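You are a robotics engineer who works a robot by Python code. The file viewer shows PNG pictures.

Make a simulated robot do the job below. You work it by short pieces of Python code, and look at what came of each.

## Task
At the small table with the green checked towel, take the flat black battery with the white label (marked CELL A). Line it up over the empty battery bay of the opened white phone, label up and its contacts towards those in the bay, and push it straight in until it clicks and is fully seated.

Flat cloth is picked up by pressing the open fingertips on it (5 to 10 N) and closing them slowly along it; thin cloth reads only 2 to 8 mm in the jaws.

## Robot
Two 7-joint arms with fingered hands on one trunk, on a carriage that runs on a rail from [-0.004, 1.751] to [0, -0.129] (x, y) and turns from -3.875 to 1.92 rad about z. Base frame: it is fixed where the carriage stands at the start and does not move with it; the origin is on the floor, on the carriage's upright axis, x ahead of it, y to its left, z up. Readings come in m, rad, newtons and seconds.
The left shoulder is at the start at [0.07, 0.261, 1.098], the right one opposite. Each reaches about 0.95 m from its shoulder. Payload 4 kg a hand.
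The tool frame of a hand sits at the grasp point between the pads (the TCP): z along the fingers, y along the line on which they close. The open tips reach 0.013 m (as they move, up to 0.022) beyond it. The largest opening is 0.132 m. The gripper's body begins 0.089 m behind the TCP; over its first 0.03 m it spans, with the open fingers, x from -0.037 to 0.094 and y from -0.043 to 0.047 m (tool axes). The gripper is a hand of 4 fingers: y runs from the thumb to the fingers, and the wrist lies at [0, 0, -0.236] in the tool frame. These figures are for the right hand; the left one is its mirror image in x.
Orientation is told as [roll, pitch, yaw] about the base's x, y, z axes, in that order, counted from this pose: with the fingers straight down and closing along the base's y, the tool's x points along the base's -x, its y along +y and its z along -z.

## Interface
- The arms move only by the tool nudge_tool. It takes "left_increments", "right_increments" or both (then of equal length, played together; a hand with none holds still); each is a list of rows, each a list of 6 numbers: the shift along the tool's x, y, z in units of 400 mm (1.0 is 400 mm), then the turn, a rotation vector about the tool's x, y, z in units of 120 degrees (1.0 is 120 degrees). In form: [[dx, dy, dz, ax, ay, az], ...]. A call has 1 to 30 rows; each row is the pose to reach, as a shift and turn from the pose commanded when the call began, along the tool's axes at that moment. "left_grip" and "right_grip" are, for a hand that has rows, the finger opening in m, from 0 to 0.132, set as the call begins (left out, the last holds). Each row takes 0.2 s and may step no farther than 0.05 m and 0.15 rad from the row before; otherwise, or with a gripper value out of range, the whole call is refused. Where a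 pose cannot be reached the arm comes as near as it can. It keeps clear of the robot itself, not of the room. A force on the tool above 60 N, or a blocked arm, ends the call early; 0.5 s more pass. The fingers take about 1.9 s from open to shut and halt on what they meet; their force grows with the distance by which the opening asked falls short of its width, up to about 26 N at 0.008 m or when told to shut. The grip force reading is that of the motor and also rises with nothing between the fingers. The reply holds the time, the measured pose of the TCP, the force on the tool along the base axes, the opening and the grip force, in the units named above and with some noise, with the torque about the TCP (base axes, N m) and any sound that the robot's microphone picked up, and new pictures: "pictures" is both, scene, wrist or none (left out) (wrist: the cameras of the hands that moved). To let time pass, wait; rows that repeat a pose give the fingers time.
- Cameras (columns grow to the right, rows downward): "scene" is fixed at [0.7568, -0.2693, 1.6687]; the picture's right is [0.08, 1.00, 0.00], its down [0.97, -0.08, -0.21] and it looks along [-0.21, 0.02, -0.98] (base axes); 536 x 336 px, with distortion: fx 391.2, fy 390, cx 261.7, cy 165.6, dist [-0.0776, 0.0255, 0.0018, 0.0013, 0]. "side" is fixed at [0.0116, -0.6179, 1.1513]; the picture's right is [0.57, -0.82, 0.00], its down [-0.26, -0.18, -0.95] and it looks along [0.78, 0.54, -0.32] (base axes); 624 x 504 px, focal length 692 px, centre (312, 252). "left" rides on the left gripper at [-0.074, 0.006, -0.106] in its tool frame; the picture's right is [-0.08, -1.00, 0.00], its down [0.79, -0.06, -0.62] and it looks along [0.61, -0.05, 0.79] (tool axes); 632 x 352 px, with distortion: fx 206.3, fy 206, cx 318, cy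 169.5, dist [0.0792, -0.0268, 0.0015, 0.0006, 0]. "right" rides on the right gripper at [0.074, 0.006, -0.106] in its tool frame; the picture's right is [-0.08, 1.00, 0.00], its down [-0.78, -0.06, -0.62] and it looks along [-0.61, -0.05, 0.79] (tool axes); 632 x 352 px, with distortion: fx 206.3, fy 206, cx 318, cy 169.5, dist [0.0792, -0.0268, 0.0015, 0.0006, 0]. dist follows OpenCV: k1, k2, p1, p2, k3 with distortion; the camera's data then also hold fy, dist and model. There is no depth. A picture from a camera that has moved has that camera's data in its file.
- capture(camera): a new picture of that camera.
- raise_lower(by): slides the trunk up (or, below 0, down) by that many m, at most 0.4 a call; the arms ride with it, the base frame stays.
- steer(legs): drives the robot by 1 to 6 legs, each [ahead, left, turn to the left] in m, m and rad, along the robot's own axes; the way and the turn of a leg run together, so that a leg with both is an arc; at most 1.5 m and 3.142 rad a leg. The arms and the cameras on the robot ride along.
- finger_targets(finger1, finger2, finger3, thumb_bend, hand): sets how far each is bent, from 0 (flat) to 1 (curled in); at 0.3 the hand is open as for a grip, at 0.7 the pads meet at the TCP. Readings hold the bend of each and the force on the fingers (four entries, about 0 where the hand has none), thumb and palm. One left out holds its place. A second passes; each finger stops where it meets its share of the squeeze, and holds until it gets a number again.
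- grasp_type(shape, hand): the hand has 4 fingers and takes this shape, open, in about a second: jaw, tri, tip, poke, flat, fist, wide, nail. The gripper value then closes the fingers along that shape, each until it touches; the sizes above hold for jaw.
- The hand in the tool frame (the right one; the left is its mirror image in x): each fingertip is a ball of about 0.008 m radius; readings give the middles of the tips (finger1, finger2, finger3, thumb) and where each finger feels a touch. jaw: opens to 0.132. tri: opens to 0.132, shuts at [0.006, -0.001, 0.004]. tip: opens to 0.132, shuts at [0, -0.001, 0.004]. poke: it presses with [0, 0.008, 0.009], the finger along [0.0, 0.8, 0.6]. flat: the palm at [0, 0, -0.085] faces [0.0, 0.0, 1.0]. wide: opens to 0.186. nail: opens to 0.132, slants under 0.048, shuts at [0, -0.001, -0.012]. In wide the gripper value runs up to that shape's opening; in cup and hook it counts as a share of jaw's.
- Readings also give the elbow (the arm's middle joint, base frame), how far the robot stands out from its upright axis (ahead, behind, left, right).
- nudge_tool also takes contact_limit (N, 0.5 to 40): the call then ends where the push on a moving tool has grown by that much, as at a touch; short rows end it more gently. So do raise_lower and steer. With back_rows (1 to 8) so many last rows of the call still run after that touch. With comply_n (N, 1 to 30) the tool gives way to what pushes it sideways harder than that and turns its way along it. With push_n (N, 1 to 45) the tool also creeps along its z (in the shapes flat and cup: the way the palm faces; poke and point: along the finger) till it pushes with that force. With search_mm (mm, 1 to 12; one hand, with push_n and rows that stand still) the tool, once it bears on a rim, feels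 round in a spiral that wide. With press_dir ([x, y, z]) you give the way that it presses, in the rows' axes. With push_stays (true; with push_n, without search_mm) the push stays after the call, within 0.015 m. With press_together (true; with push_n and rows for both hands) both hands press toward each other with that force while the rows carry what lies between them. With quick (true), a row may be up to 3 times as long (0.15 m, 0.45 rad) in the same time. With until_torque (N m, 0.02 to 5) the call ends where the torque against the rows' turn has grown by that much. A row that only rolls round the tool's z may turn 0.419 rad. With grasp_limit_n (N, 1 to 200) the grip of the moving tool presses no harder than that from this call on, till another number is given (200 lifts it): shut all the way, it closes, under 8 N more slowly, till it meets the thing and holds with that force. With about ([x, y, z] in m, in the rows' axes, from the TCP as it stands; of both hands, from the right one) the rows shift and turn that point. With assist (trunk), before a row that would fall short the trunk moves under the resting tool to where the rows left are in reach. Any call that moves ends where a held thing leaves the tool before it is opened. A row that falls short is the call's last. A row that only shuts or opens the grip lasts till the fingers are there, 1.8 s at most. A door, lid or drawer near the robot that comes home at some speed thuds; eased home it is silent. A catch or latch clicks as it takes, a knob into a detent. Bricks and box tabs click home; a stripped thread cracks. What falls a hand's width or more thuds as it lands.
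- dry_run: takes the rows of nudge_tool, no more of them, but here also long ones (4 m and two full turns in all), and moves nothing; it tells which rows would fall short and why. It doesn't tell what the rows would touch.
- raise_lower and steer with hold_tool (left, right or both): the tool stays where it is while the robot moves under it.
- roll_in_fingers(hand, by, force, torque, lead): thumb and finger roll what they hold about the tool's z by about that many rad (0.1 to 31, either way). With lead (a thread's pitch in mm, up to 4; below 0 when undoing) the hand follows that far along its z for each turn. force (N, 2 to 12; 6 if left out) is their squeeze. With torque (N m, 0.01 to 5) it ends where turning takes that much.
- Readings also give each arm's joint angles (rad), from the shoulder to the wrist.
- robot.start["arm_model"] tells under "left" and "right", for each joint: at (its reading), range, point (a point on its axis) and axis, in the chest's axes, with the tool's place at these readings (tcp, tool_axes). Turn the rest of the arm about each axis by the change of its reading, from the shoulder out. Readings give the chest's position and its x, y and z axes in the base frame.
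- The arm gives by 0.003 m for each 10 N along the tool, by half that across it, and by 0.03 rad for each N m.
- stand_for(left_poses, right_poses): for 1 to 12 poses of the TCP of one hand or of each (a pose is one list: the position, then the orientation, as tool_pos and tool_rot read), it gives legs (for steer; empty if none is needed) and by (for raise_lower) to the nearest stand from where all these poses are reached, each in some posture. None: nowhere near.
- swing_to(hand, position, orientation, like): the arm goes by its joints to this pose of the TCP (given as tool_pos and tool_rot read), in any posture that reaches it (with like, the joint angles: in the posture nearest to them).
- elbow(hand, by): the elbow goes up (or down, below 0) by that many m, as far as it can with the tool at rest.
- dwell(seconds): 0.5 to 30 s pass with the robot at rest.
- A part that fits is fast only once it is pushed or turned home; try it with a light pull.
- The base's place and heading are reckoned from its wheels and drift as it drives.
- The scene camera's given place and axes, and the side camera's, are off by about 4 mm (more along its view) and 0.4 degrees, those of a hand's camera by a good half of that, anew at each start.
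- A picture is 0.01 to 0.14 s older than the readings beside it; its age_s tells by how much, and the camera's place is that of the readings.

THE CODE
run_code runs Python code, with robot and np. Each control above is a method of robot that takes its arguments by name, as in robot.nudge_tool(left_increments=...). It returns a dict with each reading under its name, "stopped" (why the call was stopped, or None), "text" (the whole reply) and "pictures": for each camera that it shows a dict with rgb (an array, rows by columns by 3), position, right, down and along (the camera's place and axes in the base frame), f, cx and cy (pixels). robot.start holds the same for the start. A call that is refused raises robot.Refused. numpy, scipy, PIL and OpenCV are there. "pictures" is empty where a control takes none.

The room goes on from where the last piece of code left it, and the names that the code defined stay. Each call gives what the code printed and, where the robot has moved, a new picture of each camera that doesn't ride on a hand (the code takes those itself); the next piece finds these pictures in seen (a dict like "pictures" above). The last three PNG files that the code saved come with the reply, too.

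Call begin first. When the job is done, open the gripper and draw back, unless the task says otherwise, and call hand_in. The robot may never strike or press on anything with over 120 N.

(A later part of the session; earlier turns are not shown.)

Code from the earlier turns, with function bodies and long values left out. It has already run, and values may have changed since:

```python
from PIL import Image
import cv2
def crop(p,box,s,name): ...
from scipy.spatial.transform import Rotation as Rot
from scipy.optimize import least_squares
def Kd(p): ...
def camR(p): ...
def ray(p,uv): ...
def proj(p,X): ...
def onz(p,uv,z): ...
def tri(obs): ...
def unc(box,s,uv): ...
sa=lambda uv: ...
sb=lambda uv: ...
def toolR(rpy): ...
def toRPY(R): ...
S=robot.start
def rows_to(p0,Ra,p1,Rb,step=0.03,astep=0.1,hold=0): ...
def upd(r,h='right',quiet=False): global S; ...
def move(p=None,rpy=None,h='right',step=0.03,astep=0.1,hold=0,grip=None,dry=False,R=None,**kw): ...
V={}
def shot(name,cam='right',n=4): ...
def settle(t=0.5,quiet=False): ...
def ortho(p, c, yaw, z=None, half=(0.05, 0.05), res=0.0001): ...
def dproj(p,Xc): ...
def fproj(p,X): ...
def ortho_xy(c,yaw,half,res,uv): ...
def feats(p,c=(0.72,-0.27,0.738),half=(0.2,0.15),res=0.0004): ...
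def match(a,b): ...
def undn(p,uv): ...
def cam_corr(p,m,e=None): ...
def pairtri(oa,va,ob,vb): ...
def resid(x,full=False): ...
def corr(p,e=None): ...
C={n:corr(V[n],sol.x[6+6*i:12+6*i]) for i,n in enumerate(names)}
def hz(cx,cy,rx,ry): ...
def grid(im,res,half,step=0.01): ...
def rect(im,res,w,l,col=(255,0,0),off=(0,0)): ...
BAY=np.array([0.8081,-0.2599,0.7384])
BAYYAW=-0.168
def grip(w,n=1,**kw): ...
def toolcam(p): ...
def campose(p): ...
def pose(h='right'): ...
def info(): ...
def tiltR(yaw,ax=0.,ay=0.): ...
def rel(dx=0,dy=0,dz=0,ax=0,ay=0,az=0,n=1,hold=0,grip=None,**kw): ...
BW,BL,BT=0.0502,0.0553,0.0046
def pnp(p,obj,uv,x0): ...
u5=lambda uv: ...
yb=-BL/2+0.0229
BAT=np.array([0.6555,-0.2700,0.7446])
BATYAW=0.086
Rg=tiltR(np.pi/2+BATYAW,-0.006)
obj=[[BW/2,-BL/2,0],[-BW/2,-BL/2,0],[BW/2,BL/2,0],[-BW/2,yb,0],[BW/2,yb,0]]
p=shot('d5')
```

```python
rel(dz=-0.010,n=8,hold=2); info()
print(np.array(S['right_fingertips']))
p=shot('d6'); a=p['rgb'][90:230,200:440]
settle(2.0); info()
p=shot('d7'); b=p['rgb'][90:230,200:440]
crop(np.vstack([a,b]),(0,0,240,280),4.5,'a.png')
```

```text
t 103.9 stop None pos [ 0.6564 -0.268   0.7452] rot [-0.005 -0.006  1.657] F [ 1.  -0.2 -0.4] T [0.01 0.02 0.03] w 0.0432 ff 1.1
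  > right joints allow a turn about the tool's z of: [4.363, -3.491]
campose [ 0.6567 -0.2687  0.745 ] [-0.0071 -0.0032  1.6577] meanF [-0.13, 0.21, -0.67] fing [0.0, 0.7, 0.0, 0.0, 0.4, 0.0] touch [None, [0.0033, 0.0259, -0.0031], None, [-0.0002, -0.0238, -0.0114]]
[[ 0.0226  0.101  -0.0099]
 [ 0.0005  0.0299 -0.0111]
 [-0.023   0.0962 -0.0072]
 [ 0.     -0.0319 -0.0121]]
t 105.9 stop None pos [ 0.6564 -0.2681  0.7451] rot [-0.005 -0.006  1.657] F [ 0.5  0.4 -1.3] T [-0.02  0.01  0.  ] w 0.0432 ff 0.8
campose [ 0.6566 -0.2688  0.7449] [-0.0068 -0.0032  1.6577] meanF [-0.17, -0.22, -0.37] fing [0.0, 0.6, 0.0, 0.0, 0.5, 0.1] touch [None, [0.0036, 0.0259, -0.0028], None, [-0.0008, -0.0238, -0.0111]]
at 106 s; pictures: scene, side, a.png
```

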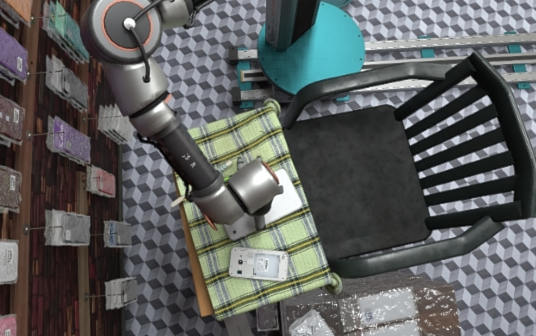

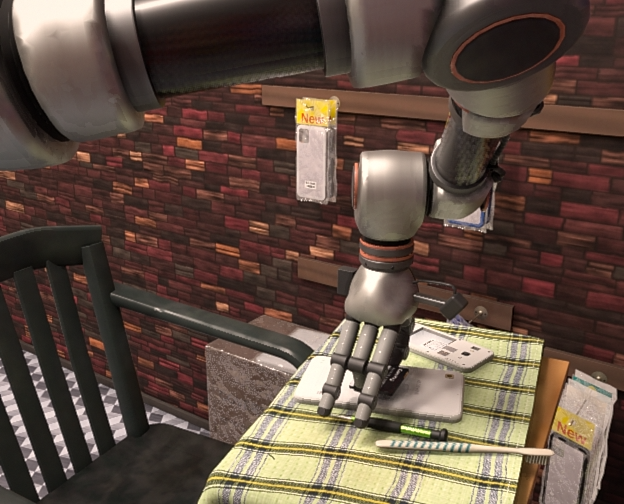

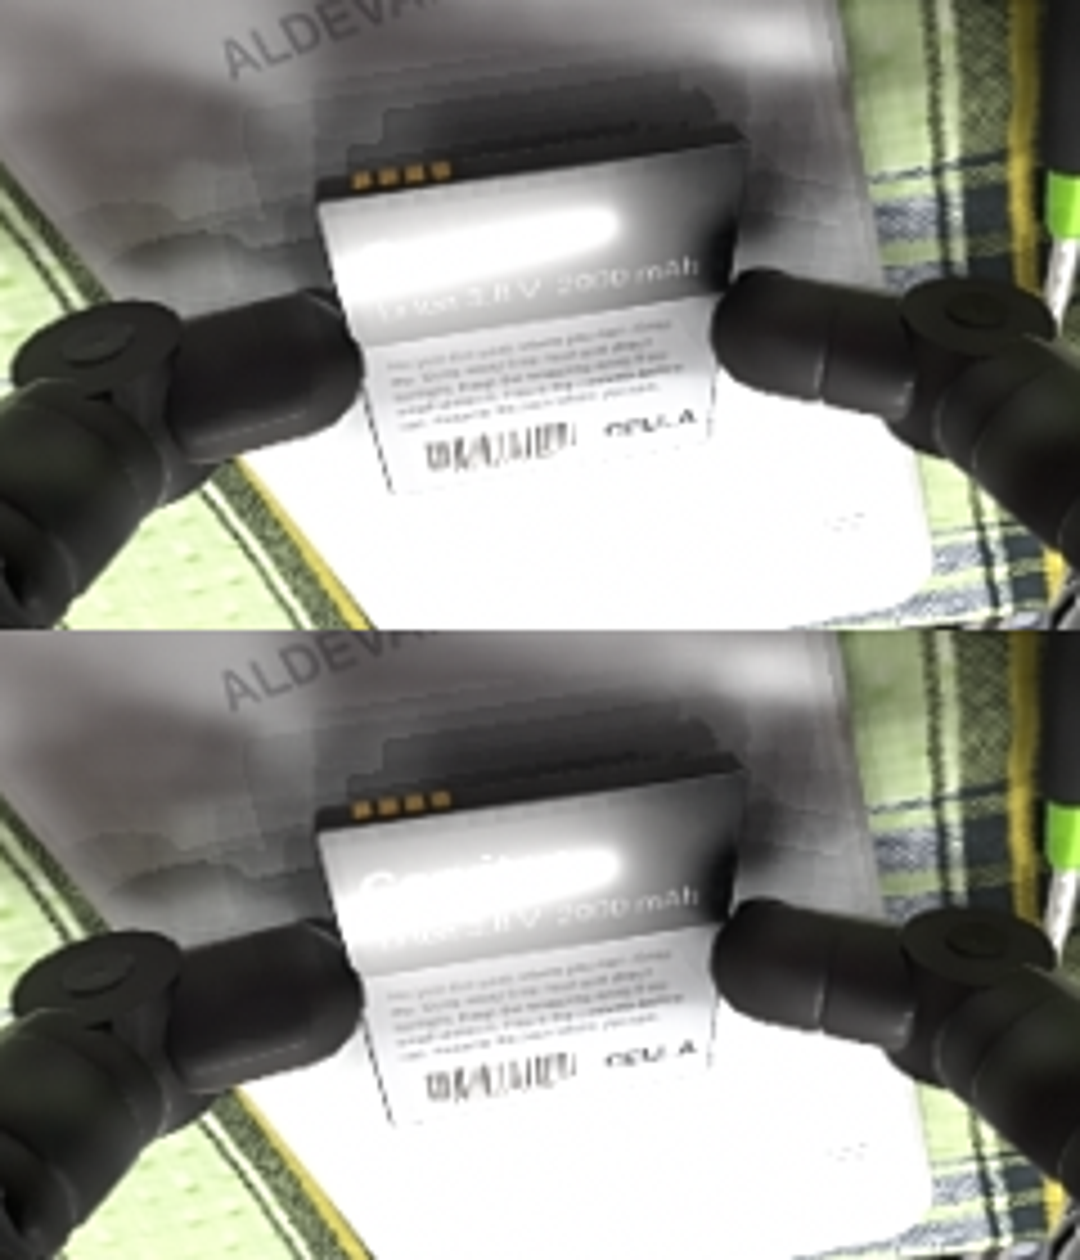

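```python
u45=lambda uv:unc((200,90),4.5,uv)
obj=[[BW/2,-BL/2,0],[-BW/2,-BL/2,0],[BW/2,BL/2,0],[-BW/2,BL/2,0],[BW/2,yb,0]]
x,e=pnp(corr(V['d7']),obj,[u45(q) for q in [(317,204),(745,139),(392,494),(709,447),(356,349)]],[0.655,-0.27,0.745,0,0.0,0]); print(x,e)
print(np.array(obj)@Rot.from_rotvec(x[3:]).as_matrix().T+x[:3])
p=shot('s','side'); crop(p,(300,330,460,450),7,'a.png')
```

```text
[ 0.6569 -0.2674  0.7499 -0.1021 -0.173   0.0754] 0.4114702908885618
[[ 0.6834 -0.2927  0.7571]
 [ 0.6341 -0.2969  0.7487]
 [ 0.6797 -0.2379  0.7511]
 [ 0.6304 -0.2421  0.7427]
 [ 0.6818 -0.27    0.7546]]
at 106 s; pictures: a.png
```

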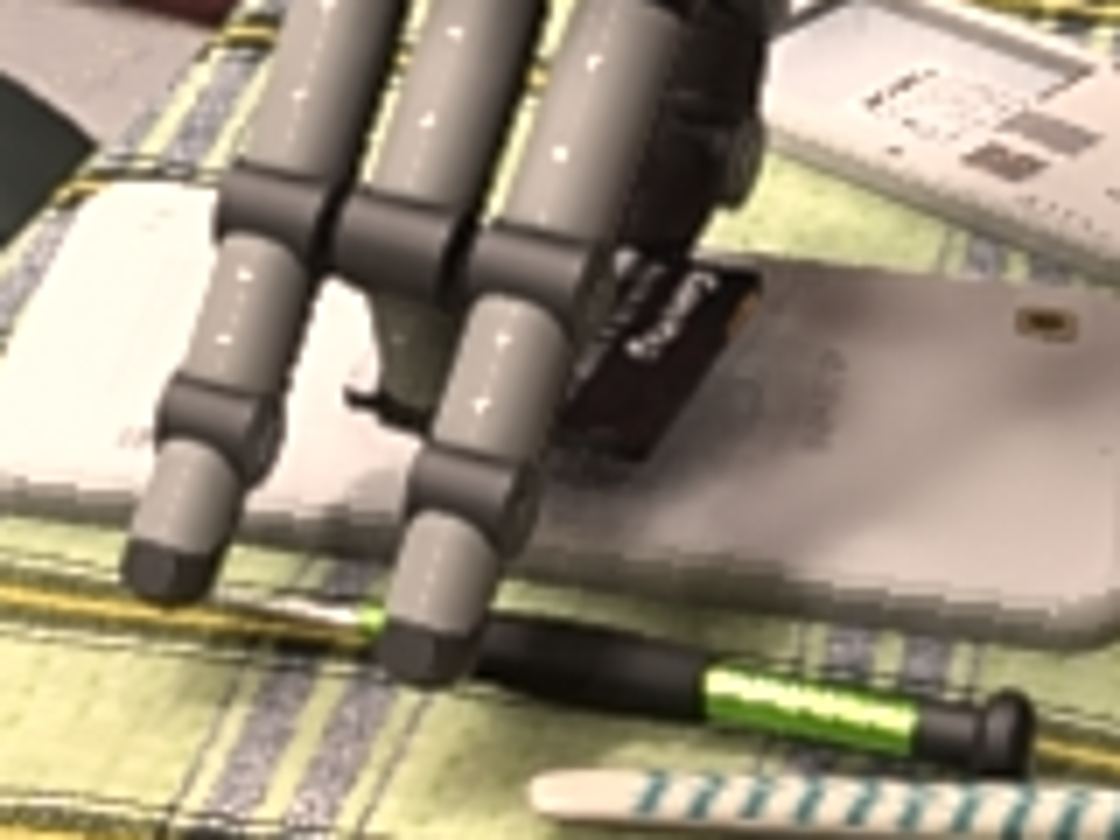

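```python
rel(dz=0.0075,n=8,hold=1); info()
rel(hold=7,push_n=3.5); info()
print(np.array(S['right_fingertips']))
p=shot('d8'); a=p['rgb'][90:230,200:440]
rel(hold=8,grip=0.0405,push_n=3.5,grasp_limit_n=5); info()
print(np.array(S['right_fingertips']))
p=shot('d9'); b=p['rgb'][90:230,200:440]
crop(np.vstack([a,b]),(0,0,240,280),4.5,'a.png')
```

```text
t 107.8 stop None pos [ 0.6563 -0.2677  0.7397] rot [-0.006 -0.005  1.656] F [0.2 0.  3.3] T [0.01 0.12 0.  ] w 0.0435 ff 0.2
  > right joints allow a turn about the tool's z of: [4.538, -3.491]
campose [ 0.6553 -0.2678  0.739 ] [-0.0039 -0.0049  1.6564] meanF None fing [0.0, 3.8, 0.0, 0.1, 1.5, 0.0] touch [None, [-0.0002, 0.0265, -0.0045], None, [0.0, -0.0244, -0.0108]]
t 109.6 stop None pos [ 0.6563 -0.2675  0.7394] rot [-0.004 -0.005  1.656] F [ 0.4 -0.4  3.3] T [0.   0.12 0.02] w 0.0439 ff 0.9
  > right joints allow a turn about the tool's z of: [4.538, -3.491]
campose [ 0.6552 -0.2677  0.7388] [-0.0033 -0.0048  1.6565] meanF [-0.03, -0.21, 3.25] fing [0.0, 3.5, 0.0, 0.0, 1.5, 0.0] touch [None, [0.0, 0.0259, -0.0057], None, [0.0005, -0.0256, -0.011]]
[[ 0.0226  0.101  -0.0099]
 [ 0.0001  0.0298 -0.0116]
 [-0.023   0.0962 -0.0072]
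 [ 0.     -0.0319 -0.0121]]
t 111.8 stop None pos [ 0.6564 -0.2673  0.7402] rot [-0.001 -0.004  1.657] F [ 0.2 -1.1  3.1] T [ 0.    0.18 -0.03] w 0.0428 ff 5.1
  > right joints allow a turn about the tool's z of: [4.538, -3.491]
campose [ 0.6558 -0.2689  0.739 ] [-0.0021 -0.0029  1.6557] meanF [-0.2, -0.46, 3.95] fing [0.2, 7.2, 0.1, 0.1, 4.7, 0.0] touch [None, [-0.0021, 0.0262, -0.0034], None, [-0.0002, -0.0253, -0.0119]]
[[ 0.0236  0.0835  0.0007]
 [-0.0003  0.0307 -0.0106]
 [-0.0232  0.0847  0.0006]
 [ 0.0005 -0.0314 -0.0131]]
at 112 s; pictures: scene, side, a.png
```

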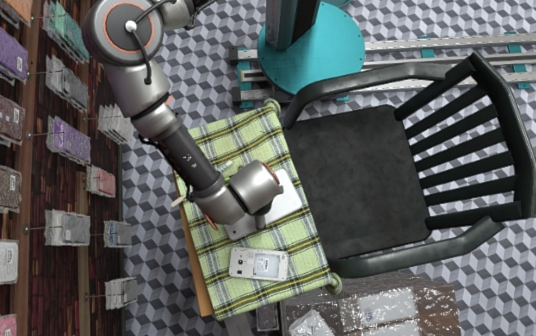

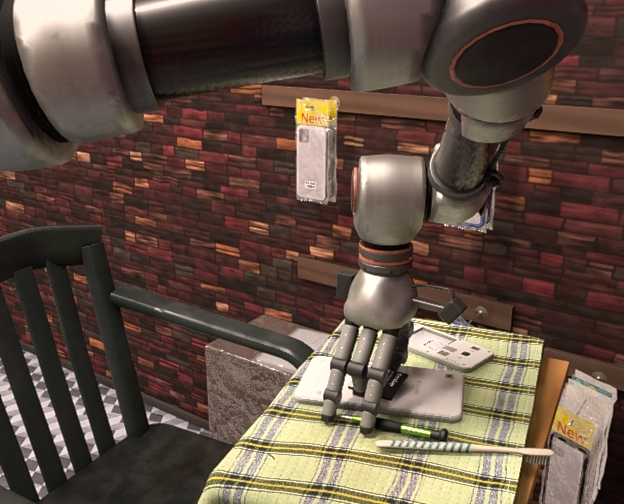

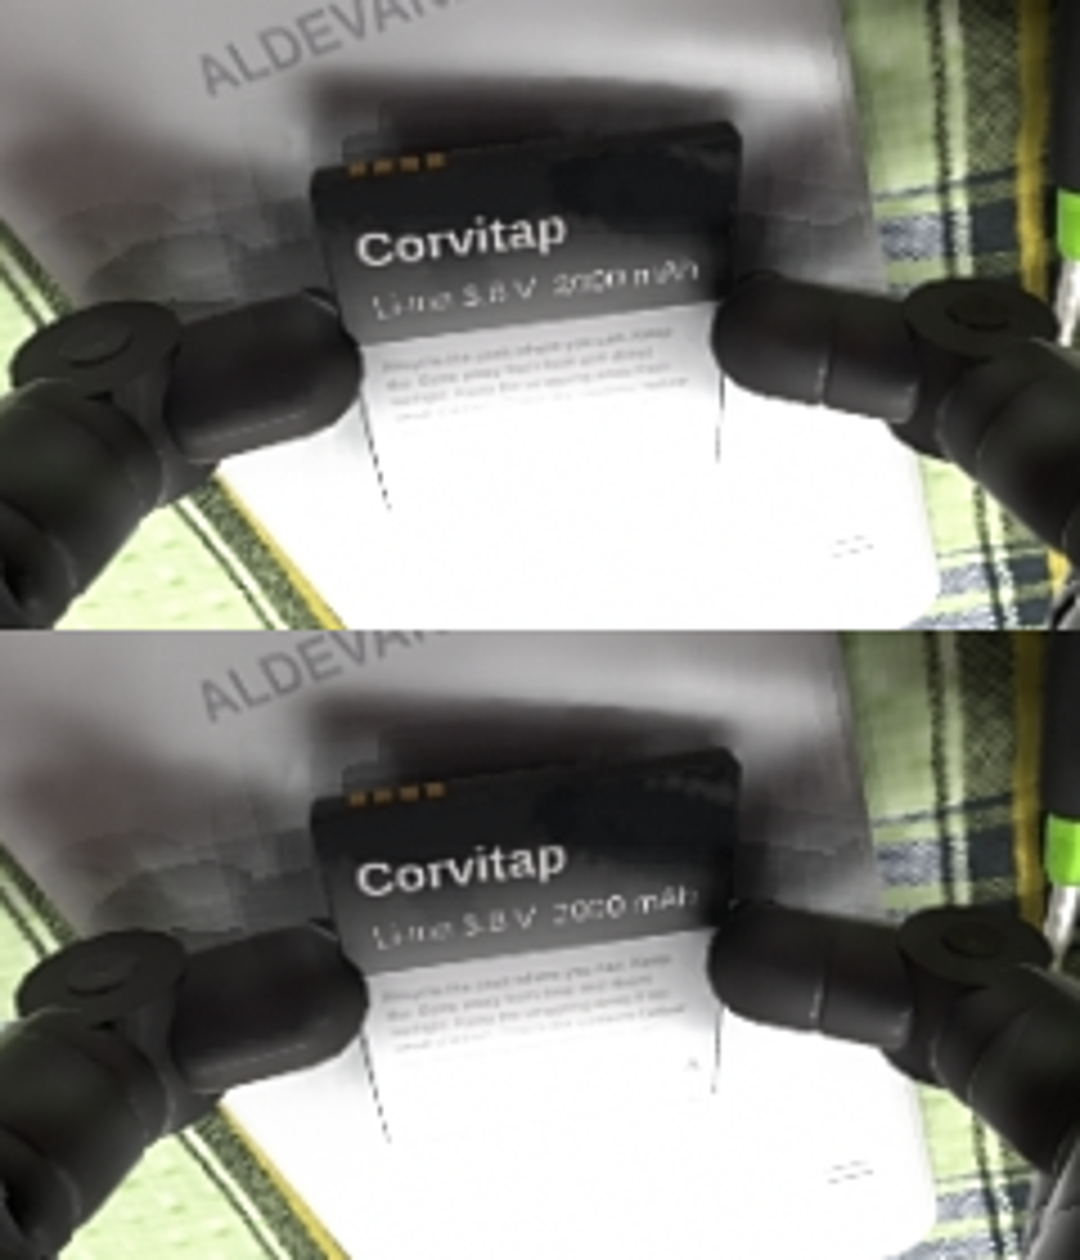

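```python
rel(dz=-0.014,n=10,hold=2); info()
print(np.array(S['right_fingertips']))
p=shot('e1'); a=p['rgb'][90:230,200:440]
settle(3.0); info()
p=shot('e2'); b=p['rgb'][90:230,200:440]
crop(np.vstack([a,b]),(0,0,240,280),4.5,'a.png')
p=shot('s','side'); crop(p,(300,330,460,450),7,'b.png')
```

```text
t 114.2 stop None pos [ 0.6563 -0.269   0.7528] rot [-0.007 -0.005  1.656] F [-0.2  0.   0. ] T [ 0.01  0.03 -0.03] w 0.0424 ff 4.9
  > right joints allow a turn about the tool's z of: [4.363, -3.491]
campose [ 0.6538 -0.2695  0.7503] [-0.0058 -0.0044  1.6587] meanF [0.05, -0.14, 0.3] fing [0.0, 4.3, 0.1, 0.0, 4.0, 0.0] touch [None, [-0.0031, 0.0263, -0.0029], None, [0.0001, -0.0242, -0.0105]]
[[ 0.0225  0.0829  0.0026]
 [-0.0001  0.0296 -0.0095]
 [-0.0232  0.0847  0.0006]
 [ 0.0003 -0.0308 -0.0124]]
t 117.2 stop None pos [ 0.6564 -0.2691  0.7527] rot [-0.007 -0.005  1.656] F [ 0.1  0.2 -0.5] T [-0.02 -0.05 -0.03] w 0.0424 ff 4.7
campose [ 0.6538 -0.2696  0.7502] [-0.0058 -0.0042  1.6587] meanF [0.08, -0.16, -0.3] fing [0.0, 4.3, 0.1, 0.1, 4.1, 0.0] touch [None, [-0.0028, 0.0262, -0.0025], None, [0.0001, -0.0246, -0.0106]]
at 117 s; pictures: scene, side, a.png, b.png
```

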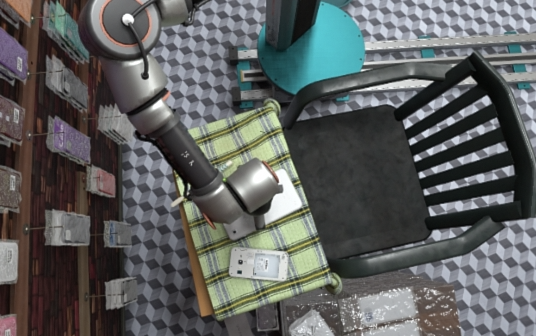

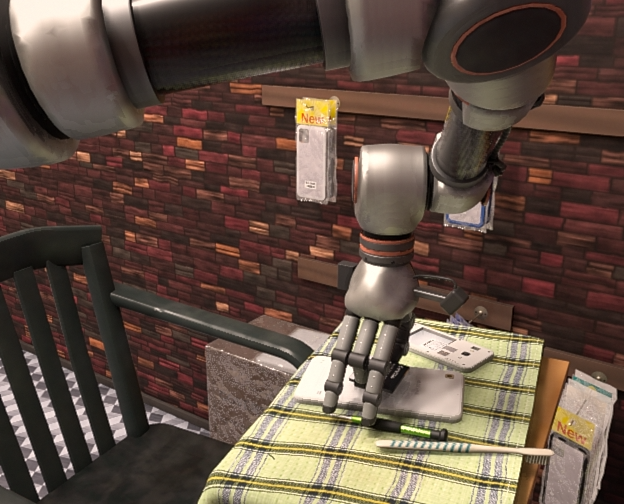

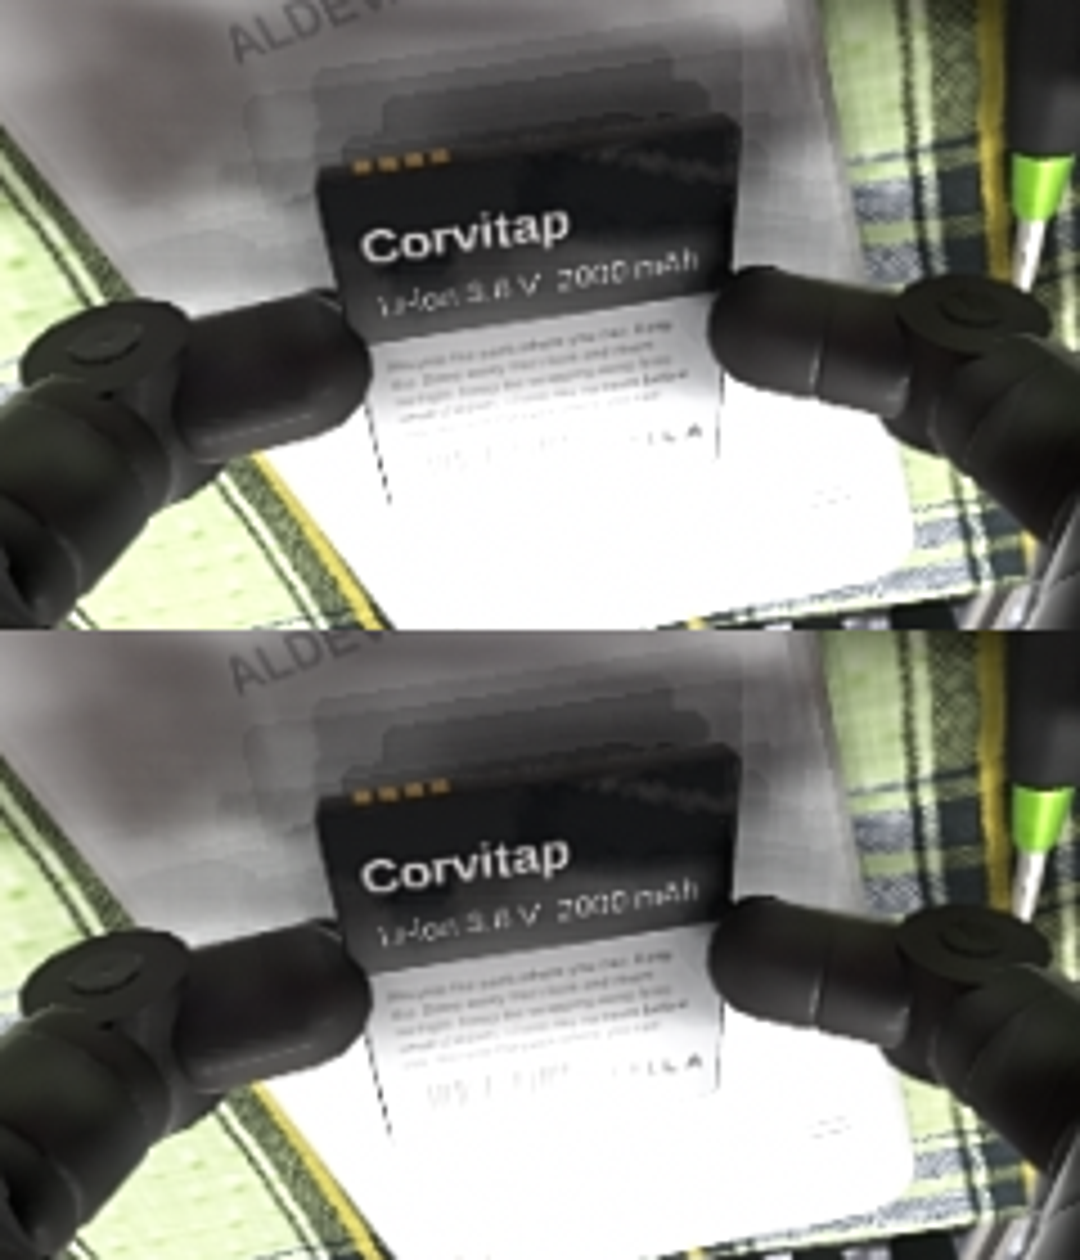

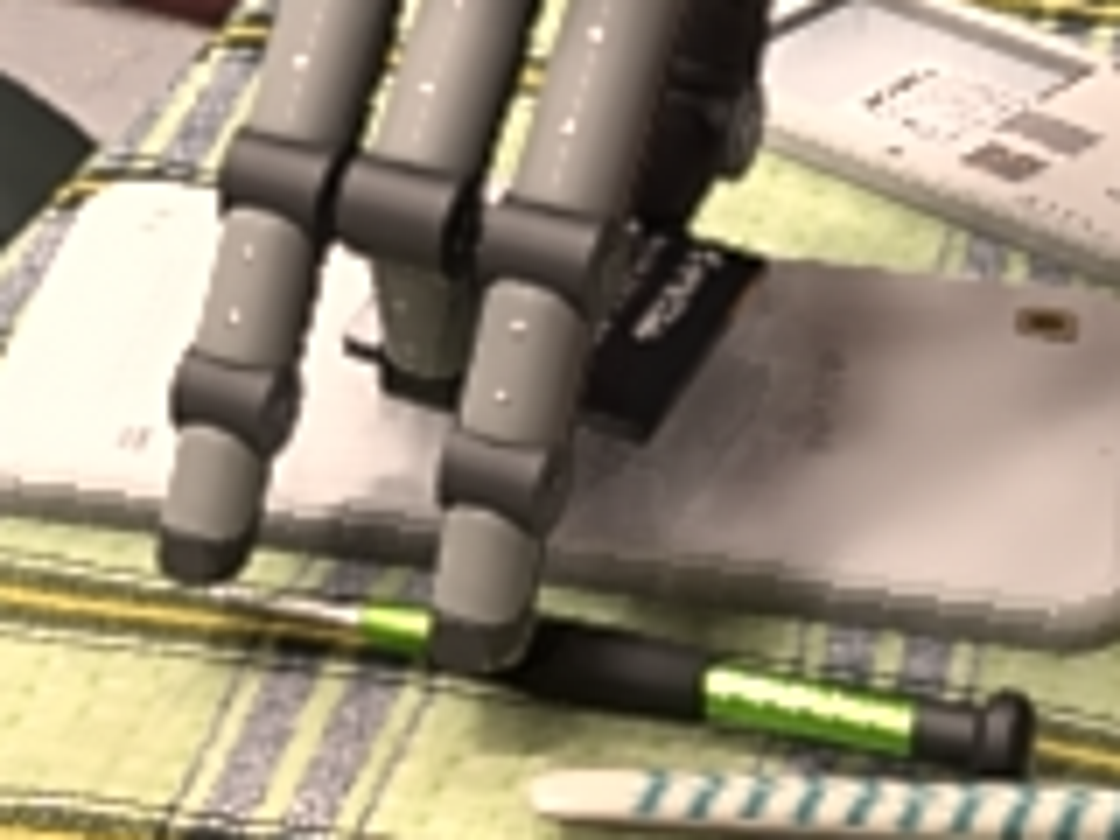

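```python
rel(dz=-0.018,n=6,hold=1); info()
move([0.73,-0.265,0.768],R=tiltR(1.53,-0.03),step=0.007,astep=0.02); info()
move([BAY[0],BAY[1],0.765],R=tiltR(np.pi/2+BAYYAW,-0.07),step=0.007,astep=0.02,hold=2); settle(quiet=True); info()
p=shot('f1',n=6); crop(p,(190,20,450,240),4.5,'a.png')
crop(p,(0,0,632,352),2,'b.png')
```

```text
t 118.7 stop None pos [ 0.6561 -0.2672  0.7705] rot [-0.007 -0.004  1.656] F [-1.   0.3  0.6] T [0.01 0.   0.  ] w 0.0424 ff 4.7
  > right joints allow a turn about the tool's z of: [4.189, -3.491]
campose [ 0.6556 -0.2682  0.7708] [-0.0074 -0.0041  1.6564] meanF None fing [0.0, 4.3, 0.0, 0.1, 4.0, 0.1] touch [None, [-0.003, 0.0266, -0.0026], None, [0.0003, -0.0244, -0.0103]]
t 121.5 stop None pos [ 0.7295 -0.2656  0.768 ] rot [ 0.03  -0.001  1.534] F [ 0.6  0.5 -0.1] T [0.   0.03 0.  ] w 0.0424 ff 5.0
  > right joints allow a turn about the tool's z of: [2.443, -3.491]
campose [ 0.7297 -0.2668  0.7672] [ 0.0289 -0.0019  1.5347] meanF None fing [0.0, 4.3, 0.1, 0.0, 4.0, 0.0] touch [None, [-0.0035, 0.026, -0.0033], None, [-0.0004, -0.024, -0.0115]]
t 124.4 stop None pos [ 0.8096 -0.2581  0.7653] rot [0.076 0.002 1.404] F [-0.2 -0.3 -0.4] T [0.   0.   0.02] w 0.0423 ff 5.2
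  > right joints allow a turn about the tool's z of: [2.443, -3.316]
campose [ 0.8088 -0.2579  0.7634] [0.0759 0.0043 1.4041] meanF [0.28, 0.02, -0.7] fing [0.0, 4.0, 0.0, 0.0, 4.0, 0.0] touch [None, [-0.0031, 0.0259, -0.0028], None, [-0.0006, -0.0239, -0.011]]
at 125 s; pictures: scene, side, a.png, b.png
```

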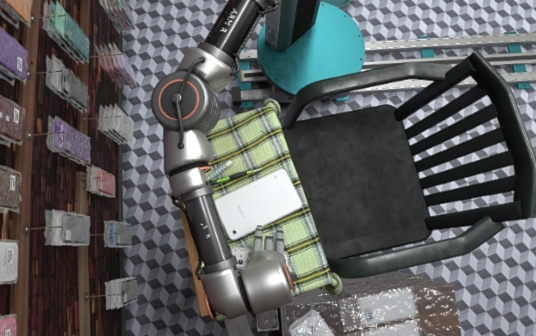

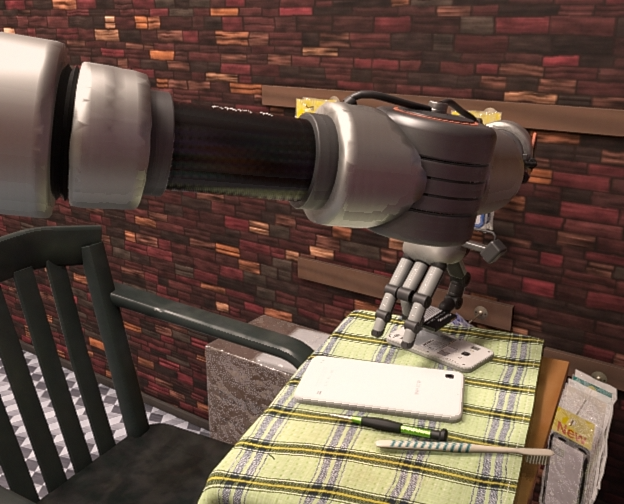

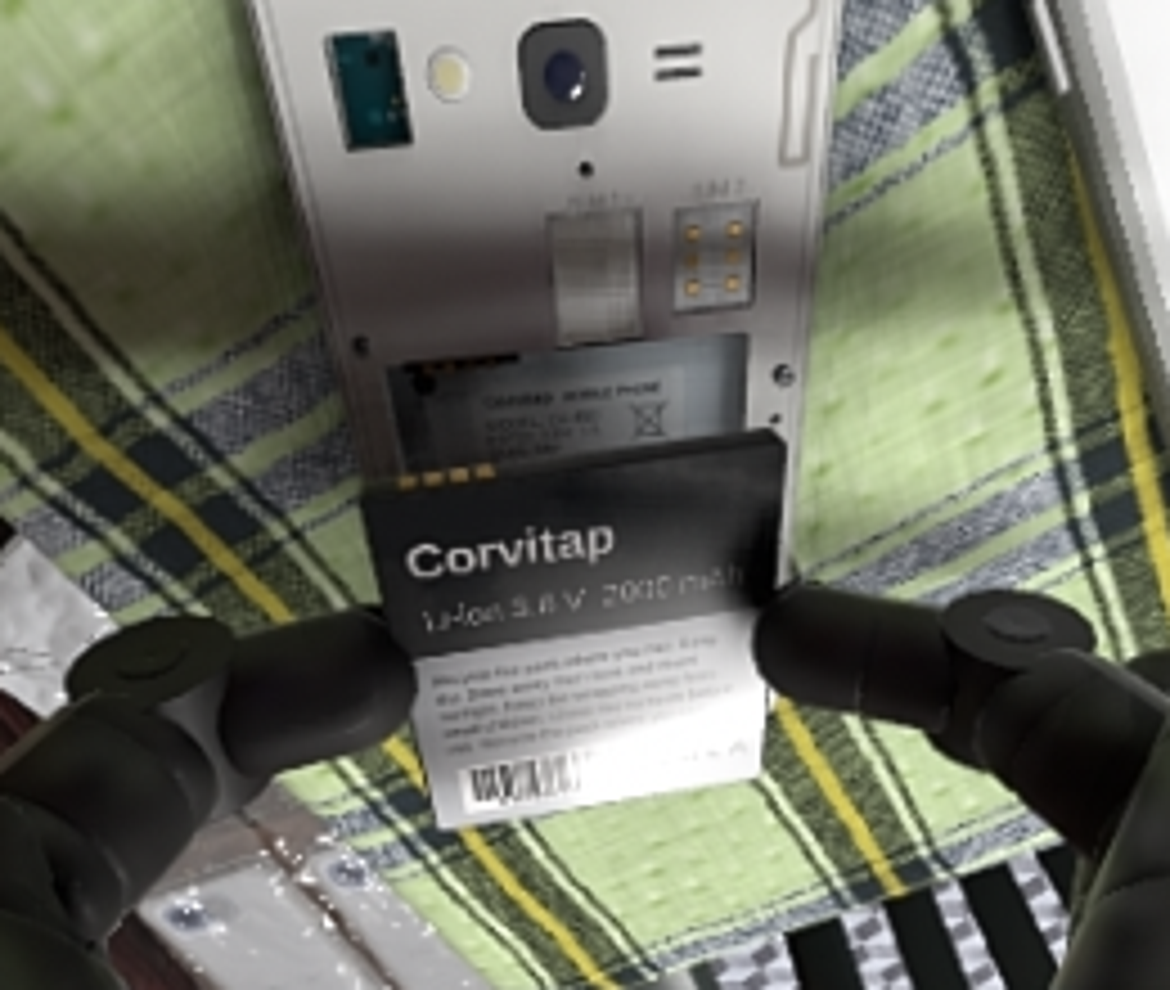

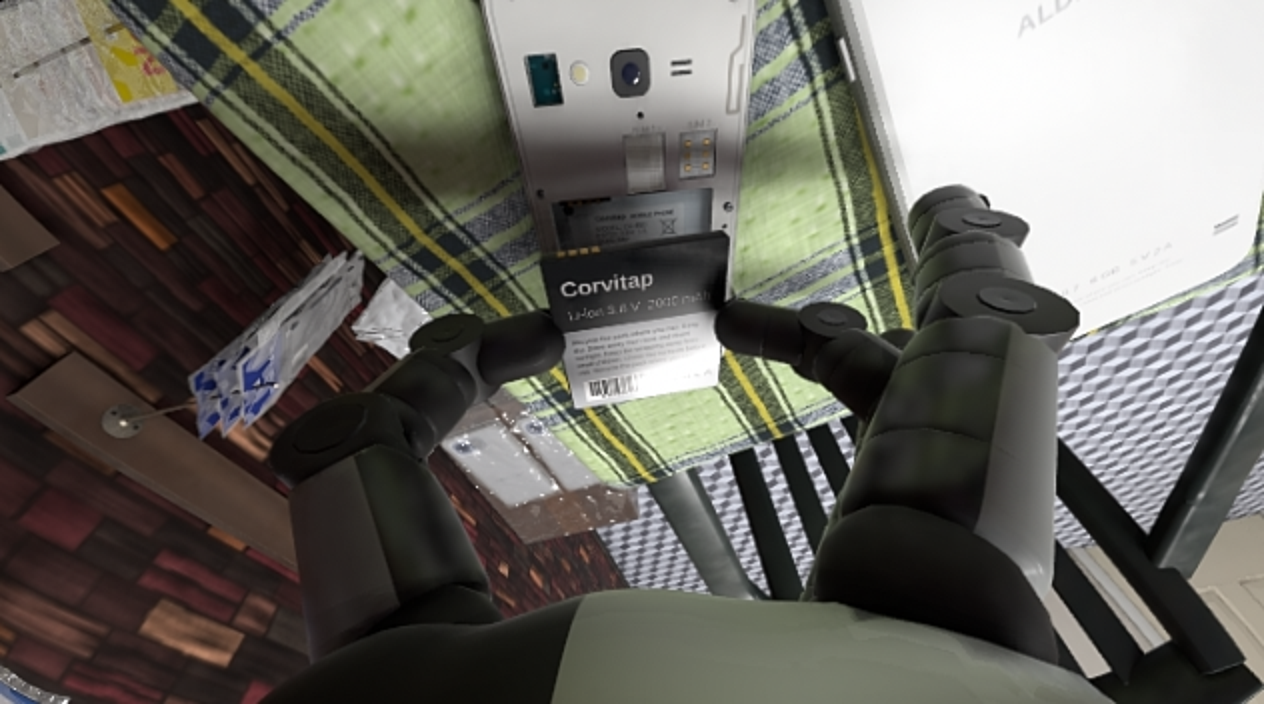

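```python
from scipy.ndimage import gaussian_filter as gf
RES=0.0002
def ortho6(p,x,half,res=RES):
    nx=int(round(2*half[0]/res)); ny=int(round(2*half[1]/res))
    U,Vv=np.meshgrid(half[0]-(np.arange(nx)+.5)*res,-half[1]+(np.arange(ny)+.5)*res)
    X=np.stack([U,Vv,0*U],-1).reshape(-1,3)@Rot.from_rotvec(x[3:]).as_matrix().T+x[:3]
    uv=fproj(p,X).reshape(ny,nx,2)
    from scipy.ndimage import map_coordinates as mc
    g=p['rgb'].astype(float).mean(2)
    val=(uv[...,0]>2)&(uv[...,0]<629)&(uv[...,1]>2)&(uv[...,1]<349)
    return mc(g,[uv[...,1],uv[...,0]],order=1,mode='nearest'),U,Vv,val
def norm(g,m,s1=2.2,s2=8):
    m=m.astype(float); w=lambda a,s: gf(a*m,s)/(gf(m,s)+1e-6)
    d=w(g,s1)-w(g,s2); return d/np.sqrt(w(d*d,s2*1.5)+9)*m
def align(p,x0,temps,half,maskf,free=range(6),scales=(5,2.2)):
    x=np.array(x0,float); free=list(free)
    for s1 in scales:
        g,U,Vv,val=ortho6(p,x,half); Ts=[]
        for tg,tm in temps:
            m=maskf(U,Vv)&val&tm; Ts.append((norm(tg,m,s1,s1*3.5),m))
        def f(d):
            y=x.copy(); y[free]+=d; g=ortho6(p,y,half)[0]
            return np.concatenate([(norm(g,m,s1,s1*3.5)-T)[::2,::2][m[::2,::2]] for T,m in Ts])
        sc=np.array([.001]*3+[.03]*3)[free]
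        s=least_squares(lambda d:f((d-1)*sc),np.ones(len(free)),diff_step=0.03,loss='soft_l1',f_scale=0.5,max_nfev=20)
        x[free]+=(s.x-1)*sc
    return x,np.sqrt(np.mean(s.fun**2))
xb0=np.array([0.6518,-0.2708,0.7446,0,0,0.005]); HB=(0.028,0.031)
TB=[]
for n in ['bat1','bat2','mid']:
    g,U,Vv,val=ortho6(C[n],xb0,HB); m=val&(abs(U)<0.0238)&(abs(Vv)<0.026)
    if n=='mid': m&=Vv>-0.006
    TB.append((g,m))
bmask=lambda U,Vv:(abs(U)<0.0238)&~((abs(U)>0.0205)&(abs(Vv)<0.012))
pc=corr(V['f1']); u_=lambda uv:unc((190,20),4.5,uv)
obj=[[BW/2,-BL/2,0],[-BW/2,-BL/2,0],[BW/2,BL/2,0],[-BW/2,BL/2,0]]
x1,e=pnp(pc,obj,[u_(q) for q in [(361,498),(787,444),(437,831),(764,776)]],[0.808,-0.26,0.77,0,0.0,-0.17]); print('corners',x1,e)
xb,e=align(pc,x1,TB,HB,bmask); print('texture',xb,e)
xp0=np.array([*BAY,0,0,BAYYAW]); HP=(0.036,0.085)
TP=[]
for n in ['bay4','bay1']:
    g,U,Vv,val=ortho6(C[n],xp0,HP); m=val&(abs(U)<0.0315)&~((abs(U)<0.0255)&(abs(Vv)<0.028))&(Vv<0.04)&(np.hypot(U-0.0,Vv+0.06)>0.010)
    TP.append((g,m))
pmask=lambda U,Vv:(Vv<-0.016)
xp,e=align(pc,xp0,TP,HP,pmask,free=[0,1,2,5]); print('phone',xp,e,xp-xp0)
def outline(g,w,l,s=4):
    im=cv2.resize(np.clip(g,0,255).astype(np.uint8),None,fx=s,fy=s,interpolation=cv2.INTER_CUBIC); return rect(np.dstack([im]*3),RES/s,w,l)
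Image.fromarray(np.hstack([outline(ortho6(q,x,HB)[0],BW,BL,2) for q,x in [(C['bat1'],xb0),(C['bat2'],xb0),(pc,xb)]])).save('a.png')
Image.fromarray(np.hstack([outline(ortho6(q,x,HP)[0],0.0522,0.0575,2)[:1250] for q,x in [(C['bay4'],xp0),(pc,xp)]])).save('b.png')
```

```text
corners [ 0.8096 -0.2575  0.7697 -0.0045 -0.0833 -0.1744] 0.30751006682448745
texture [ 0.8097 -0.258   0.7701  0.0023 -0.0869 -0.168 ] 0.5327767969812295
phone [ 0.8083 -0.2592  0.7368  0.      0.     -0.1686] 0.6584067746507174 [ 0.0002  0.0007 -0.0016  0.      0.     -0.0006]
at 125 s; pictures: a.png, b.png
```

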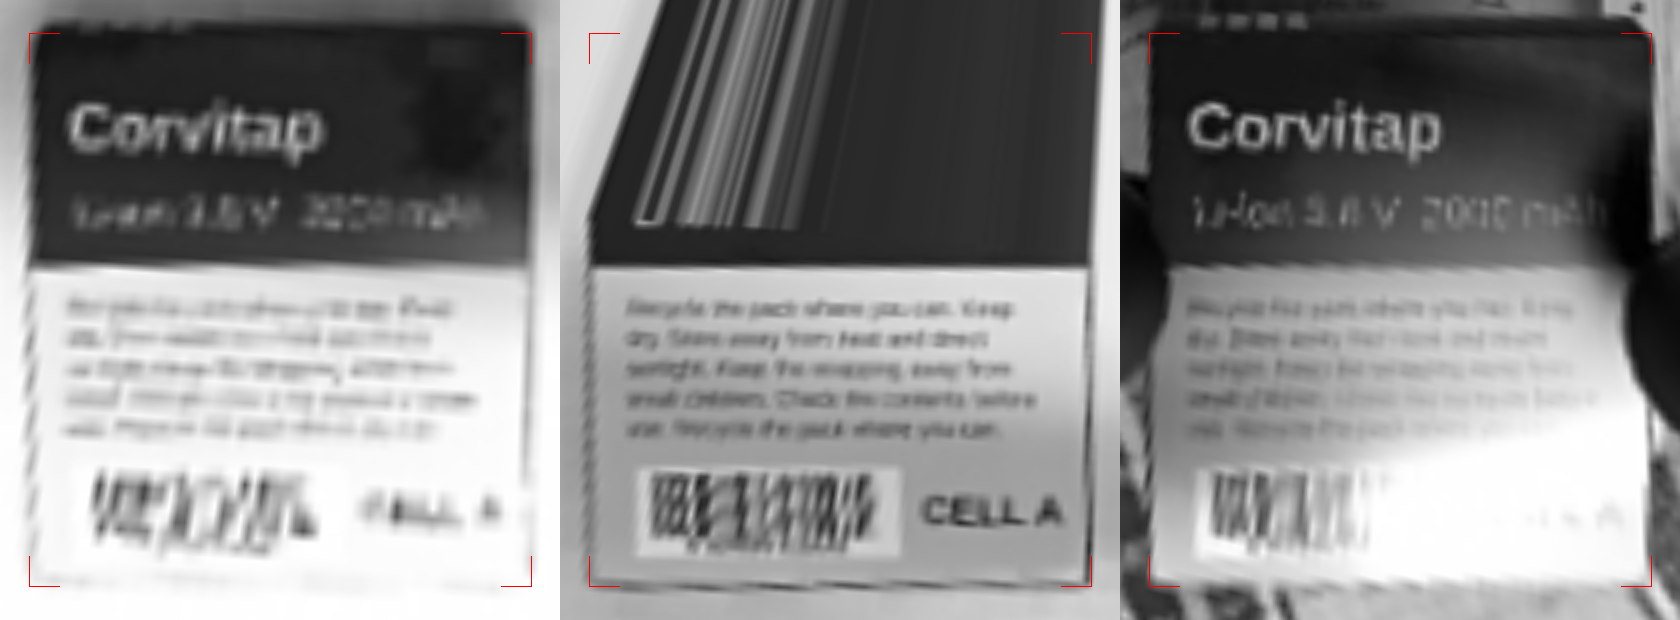

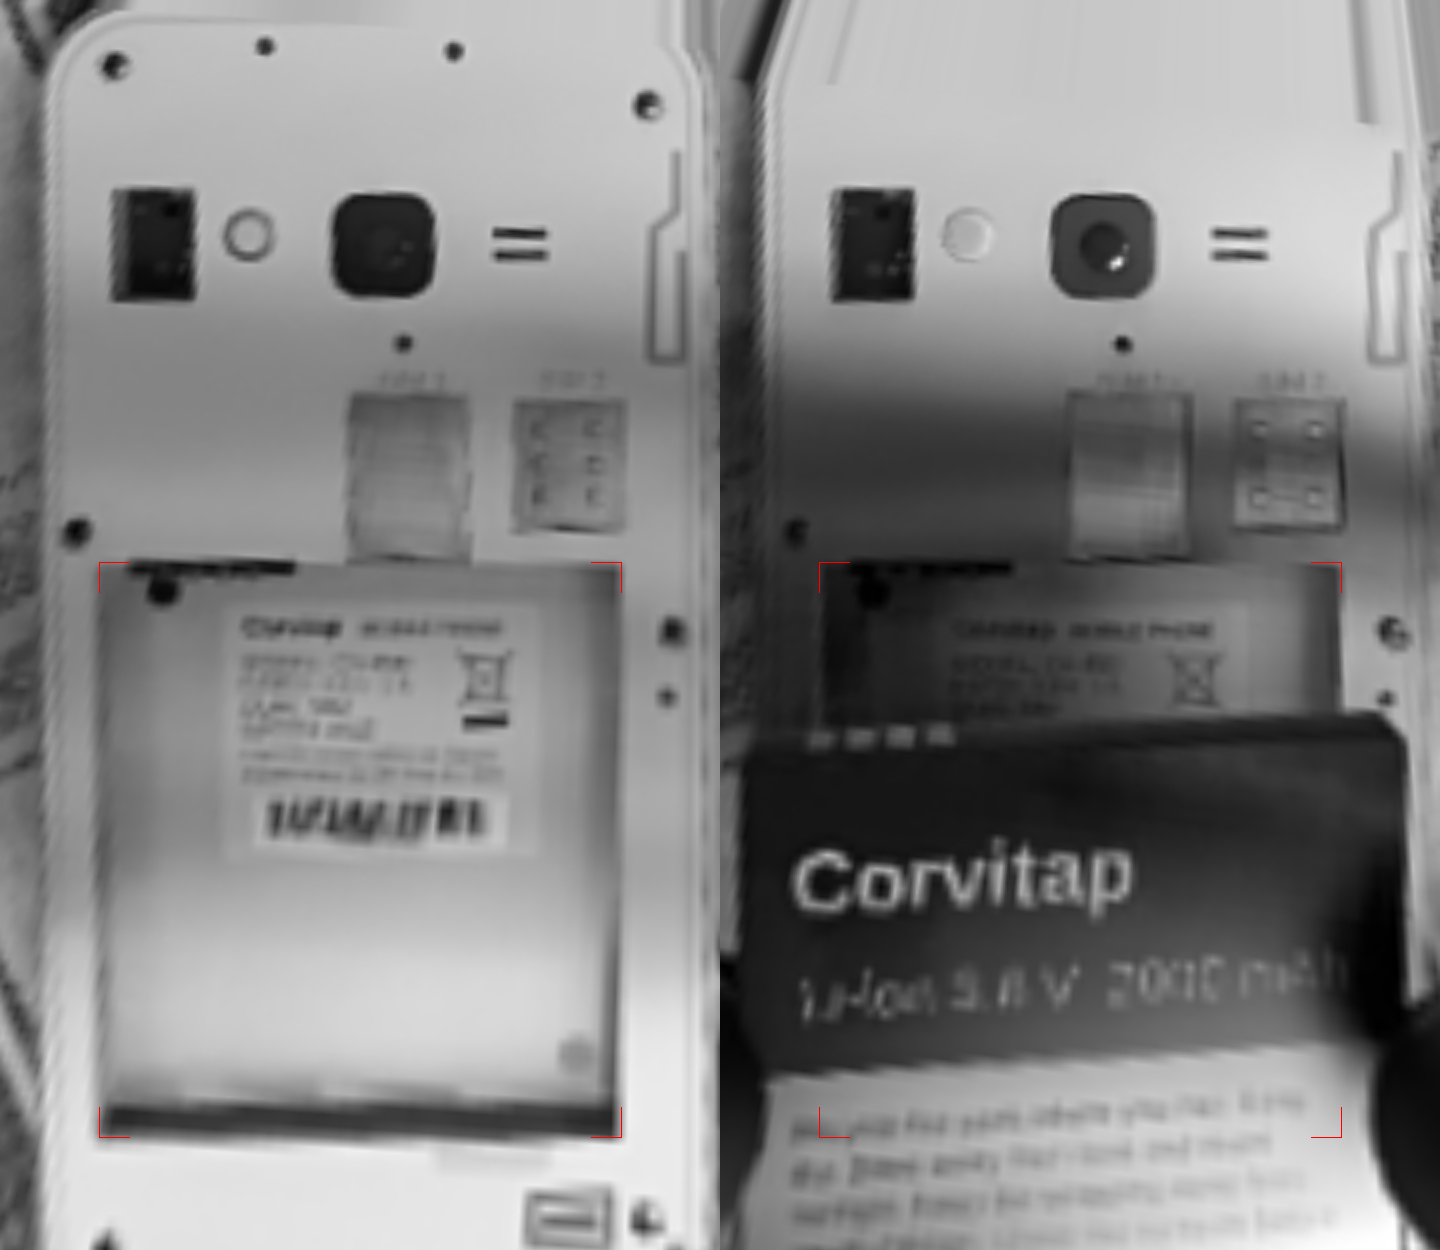

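```python
def T4(x):
    T=np.eye(4); T[:3,:3]=Rot.from_rotvec(x[3:]).as_matrix(); T[:3,3]=x[:3]; return T
def X6(T): return np.r_[T[:3,3],Rot.from_matrix(T[:3,:3]).as_rotvec()]
def Ttool(p):
    a,R=campose(p); T=np.eye(4); T[:3,:3]=R; T[:3,3]=a; return T
B_in=np.linalg.inv(Ttool(V['f1']))@T4(xb)
def measure(name,vmax=-0.027):
    global B_in,xb,xp,Tt
    p=shot(name,n=5); pc=corr(p); Tt=Ttool(p)
    xb,e1=align(pc,X6(Tt@B_in),TB,HB,bmask,scales=(3.5,2.2))
    xp,e2=align(pc,xp0,TP,HP,lambda U,Vv:(Vv<vmax)|((Vv<vmax+0.01)&(abs(U)>0.029)),free=[0,1,2,5],scales=(6,3.5,2.2))
    B_in=np.linalg.inv(Tt)@T4(xb)
    r=X6(np.linalg.inv(T4(xp))@T4(xb))
    print('bat in phone (mm)',r[:3]*1000,'rot',r[3:],'res',round(e1,2),round(e2,2),'| in hand',B_in[:3,3]*1000,'| phone',(xp-xp0)[[0,1,2,5]]*1000)
    return r
def goto_rel(target,**kw):
    D=np.linalg.inv(Tt)@T4(xp)@T4(np.array(target,float))@np.linalg.inv(B_in); d=X6(D)
    n=int(max(1,np.ceil(np.linalg.norm(d[:3])/kw.pop('step',0.003)),np.ceil(np.linalg.norm(d[3:])/0.015)))
    rel(*d,n=n,hold=2,**kw); settle(quiet=True); info()
Tt=Ttool(V['f1'])
goto_rel([0,0,0.018,0,-0.025,0])
r=measure('f2',-0.024)
crop(V['f2'],(190,20,450,240),4.5,'a.png')
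p=shot('s','side'); crop(p,(350,270,510,390),7,'b.png')
```

```text
t 126.6 stop None pos [ 0.8079 -0.2601  0.749 ] rot [0.132 0.012 1.397] F [ 0.   1.4 -0.6] T [ 0.01 -0.03  0.03] w 0.0423 ff 4.2
  > right joints allow a turn about the tool's z of: [2.618, -3.316]
campose [ 0.8059 -0.2599  0.7491] [0.1334 0.013  1.3961] meanF [-0.03, 0.11, -0.55] fing [0.1, 4.0, 0.1, 0.1, 4.0, 0.0] touch [None, [-0.0028, 0.0259, -0.0031], None, [-0.0003, -0.0242, -0.0114]]
bat in phone (mm) [ 0.4102  0.3589 18.0123] rot [-0.0002 -0.0284 -0.0076] res 0.5 0.69 | in hand [ 0.0616 -0.4051 -6.8566] | phone [-1.4117 -0.479  -0.6205 -1.082 ]
at 127 s; pictures: scene, side, a.png, b.png
```

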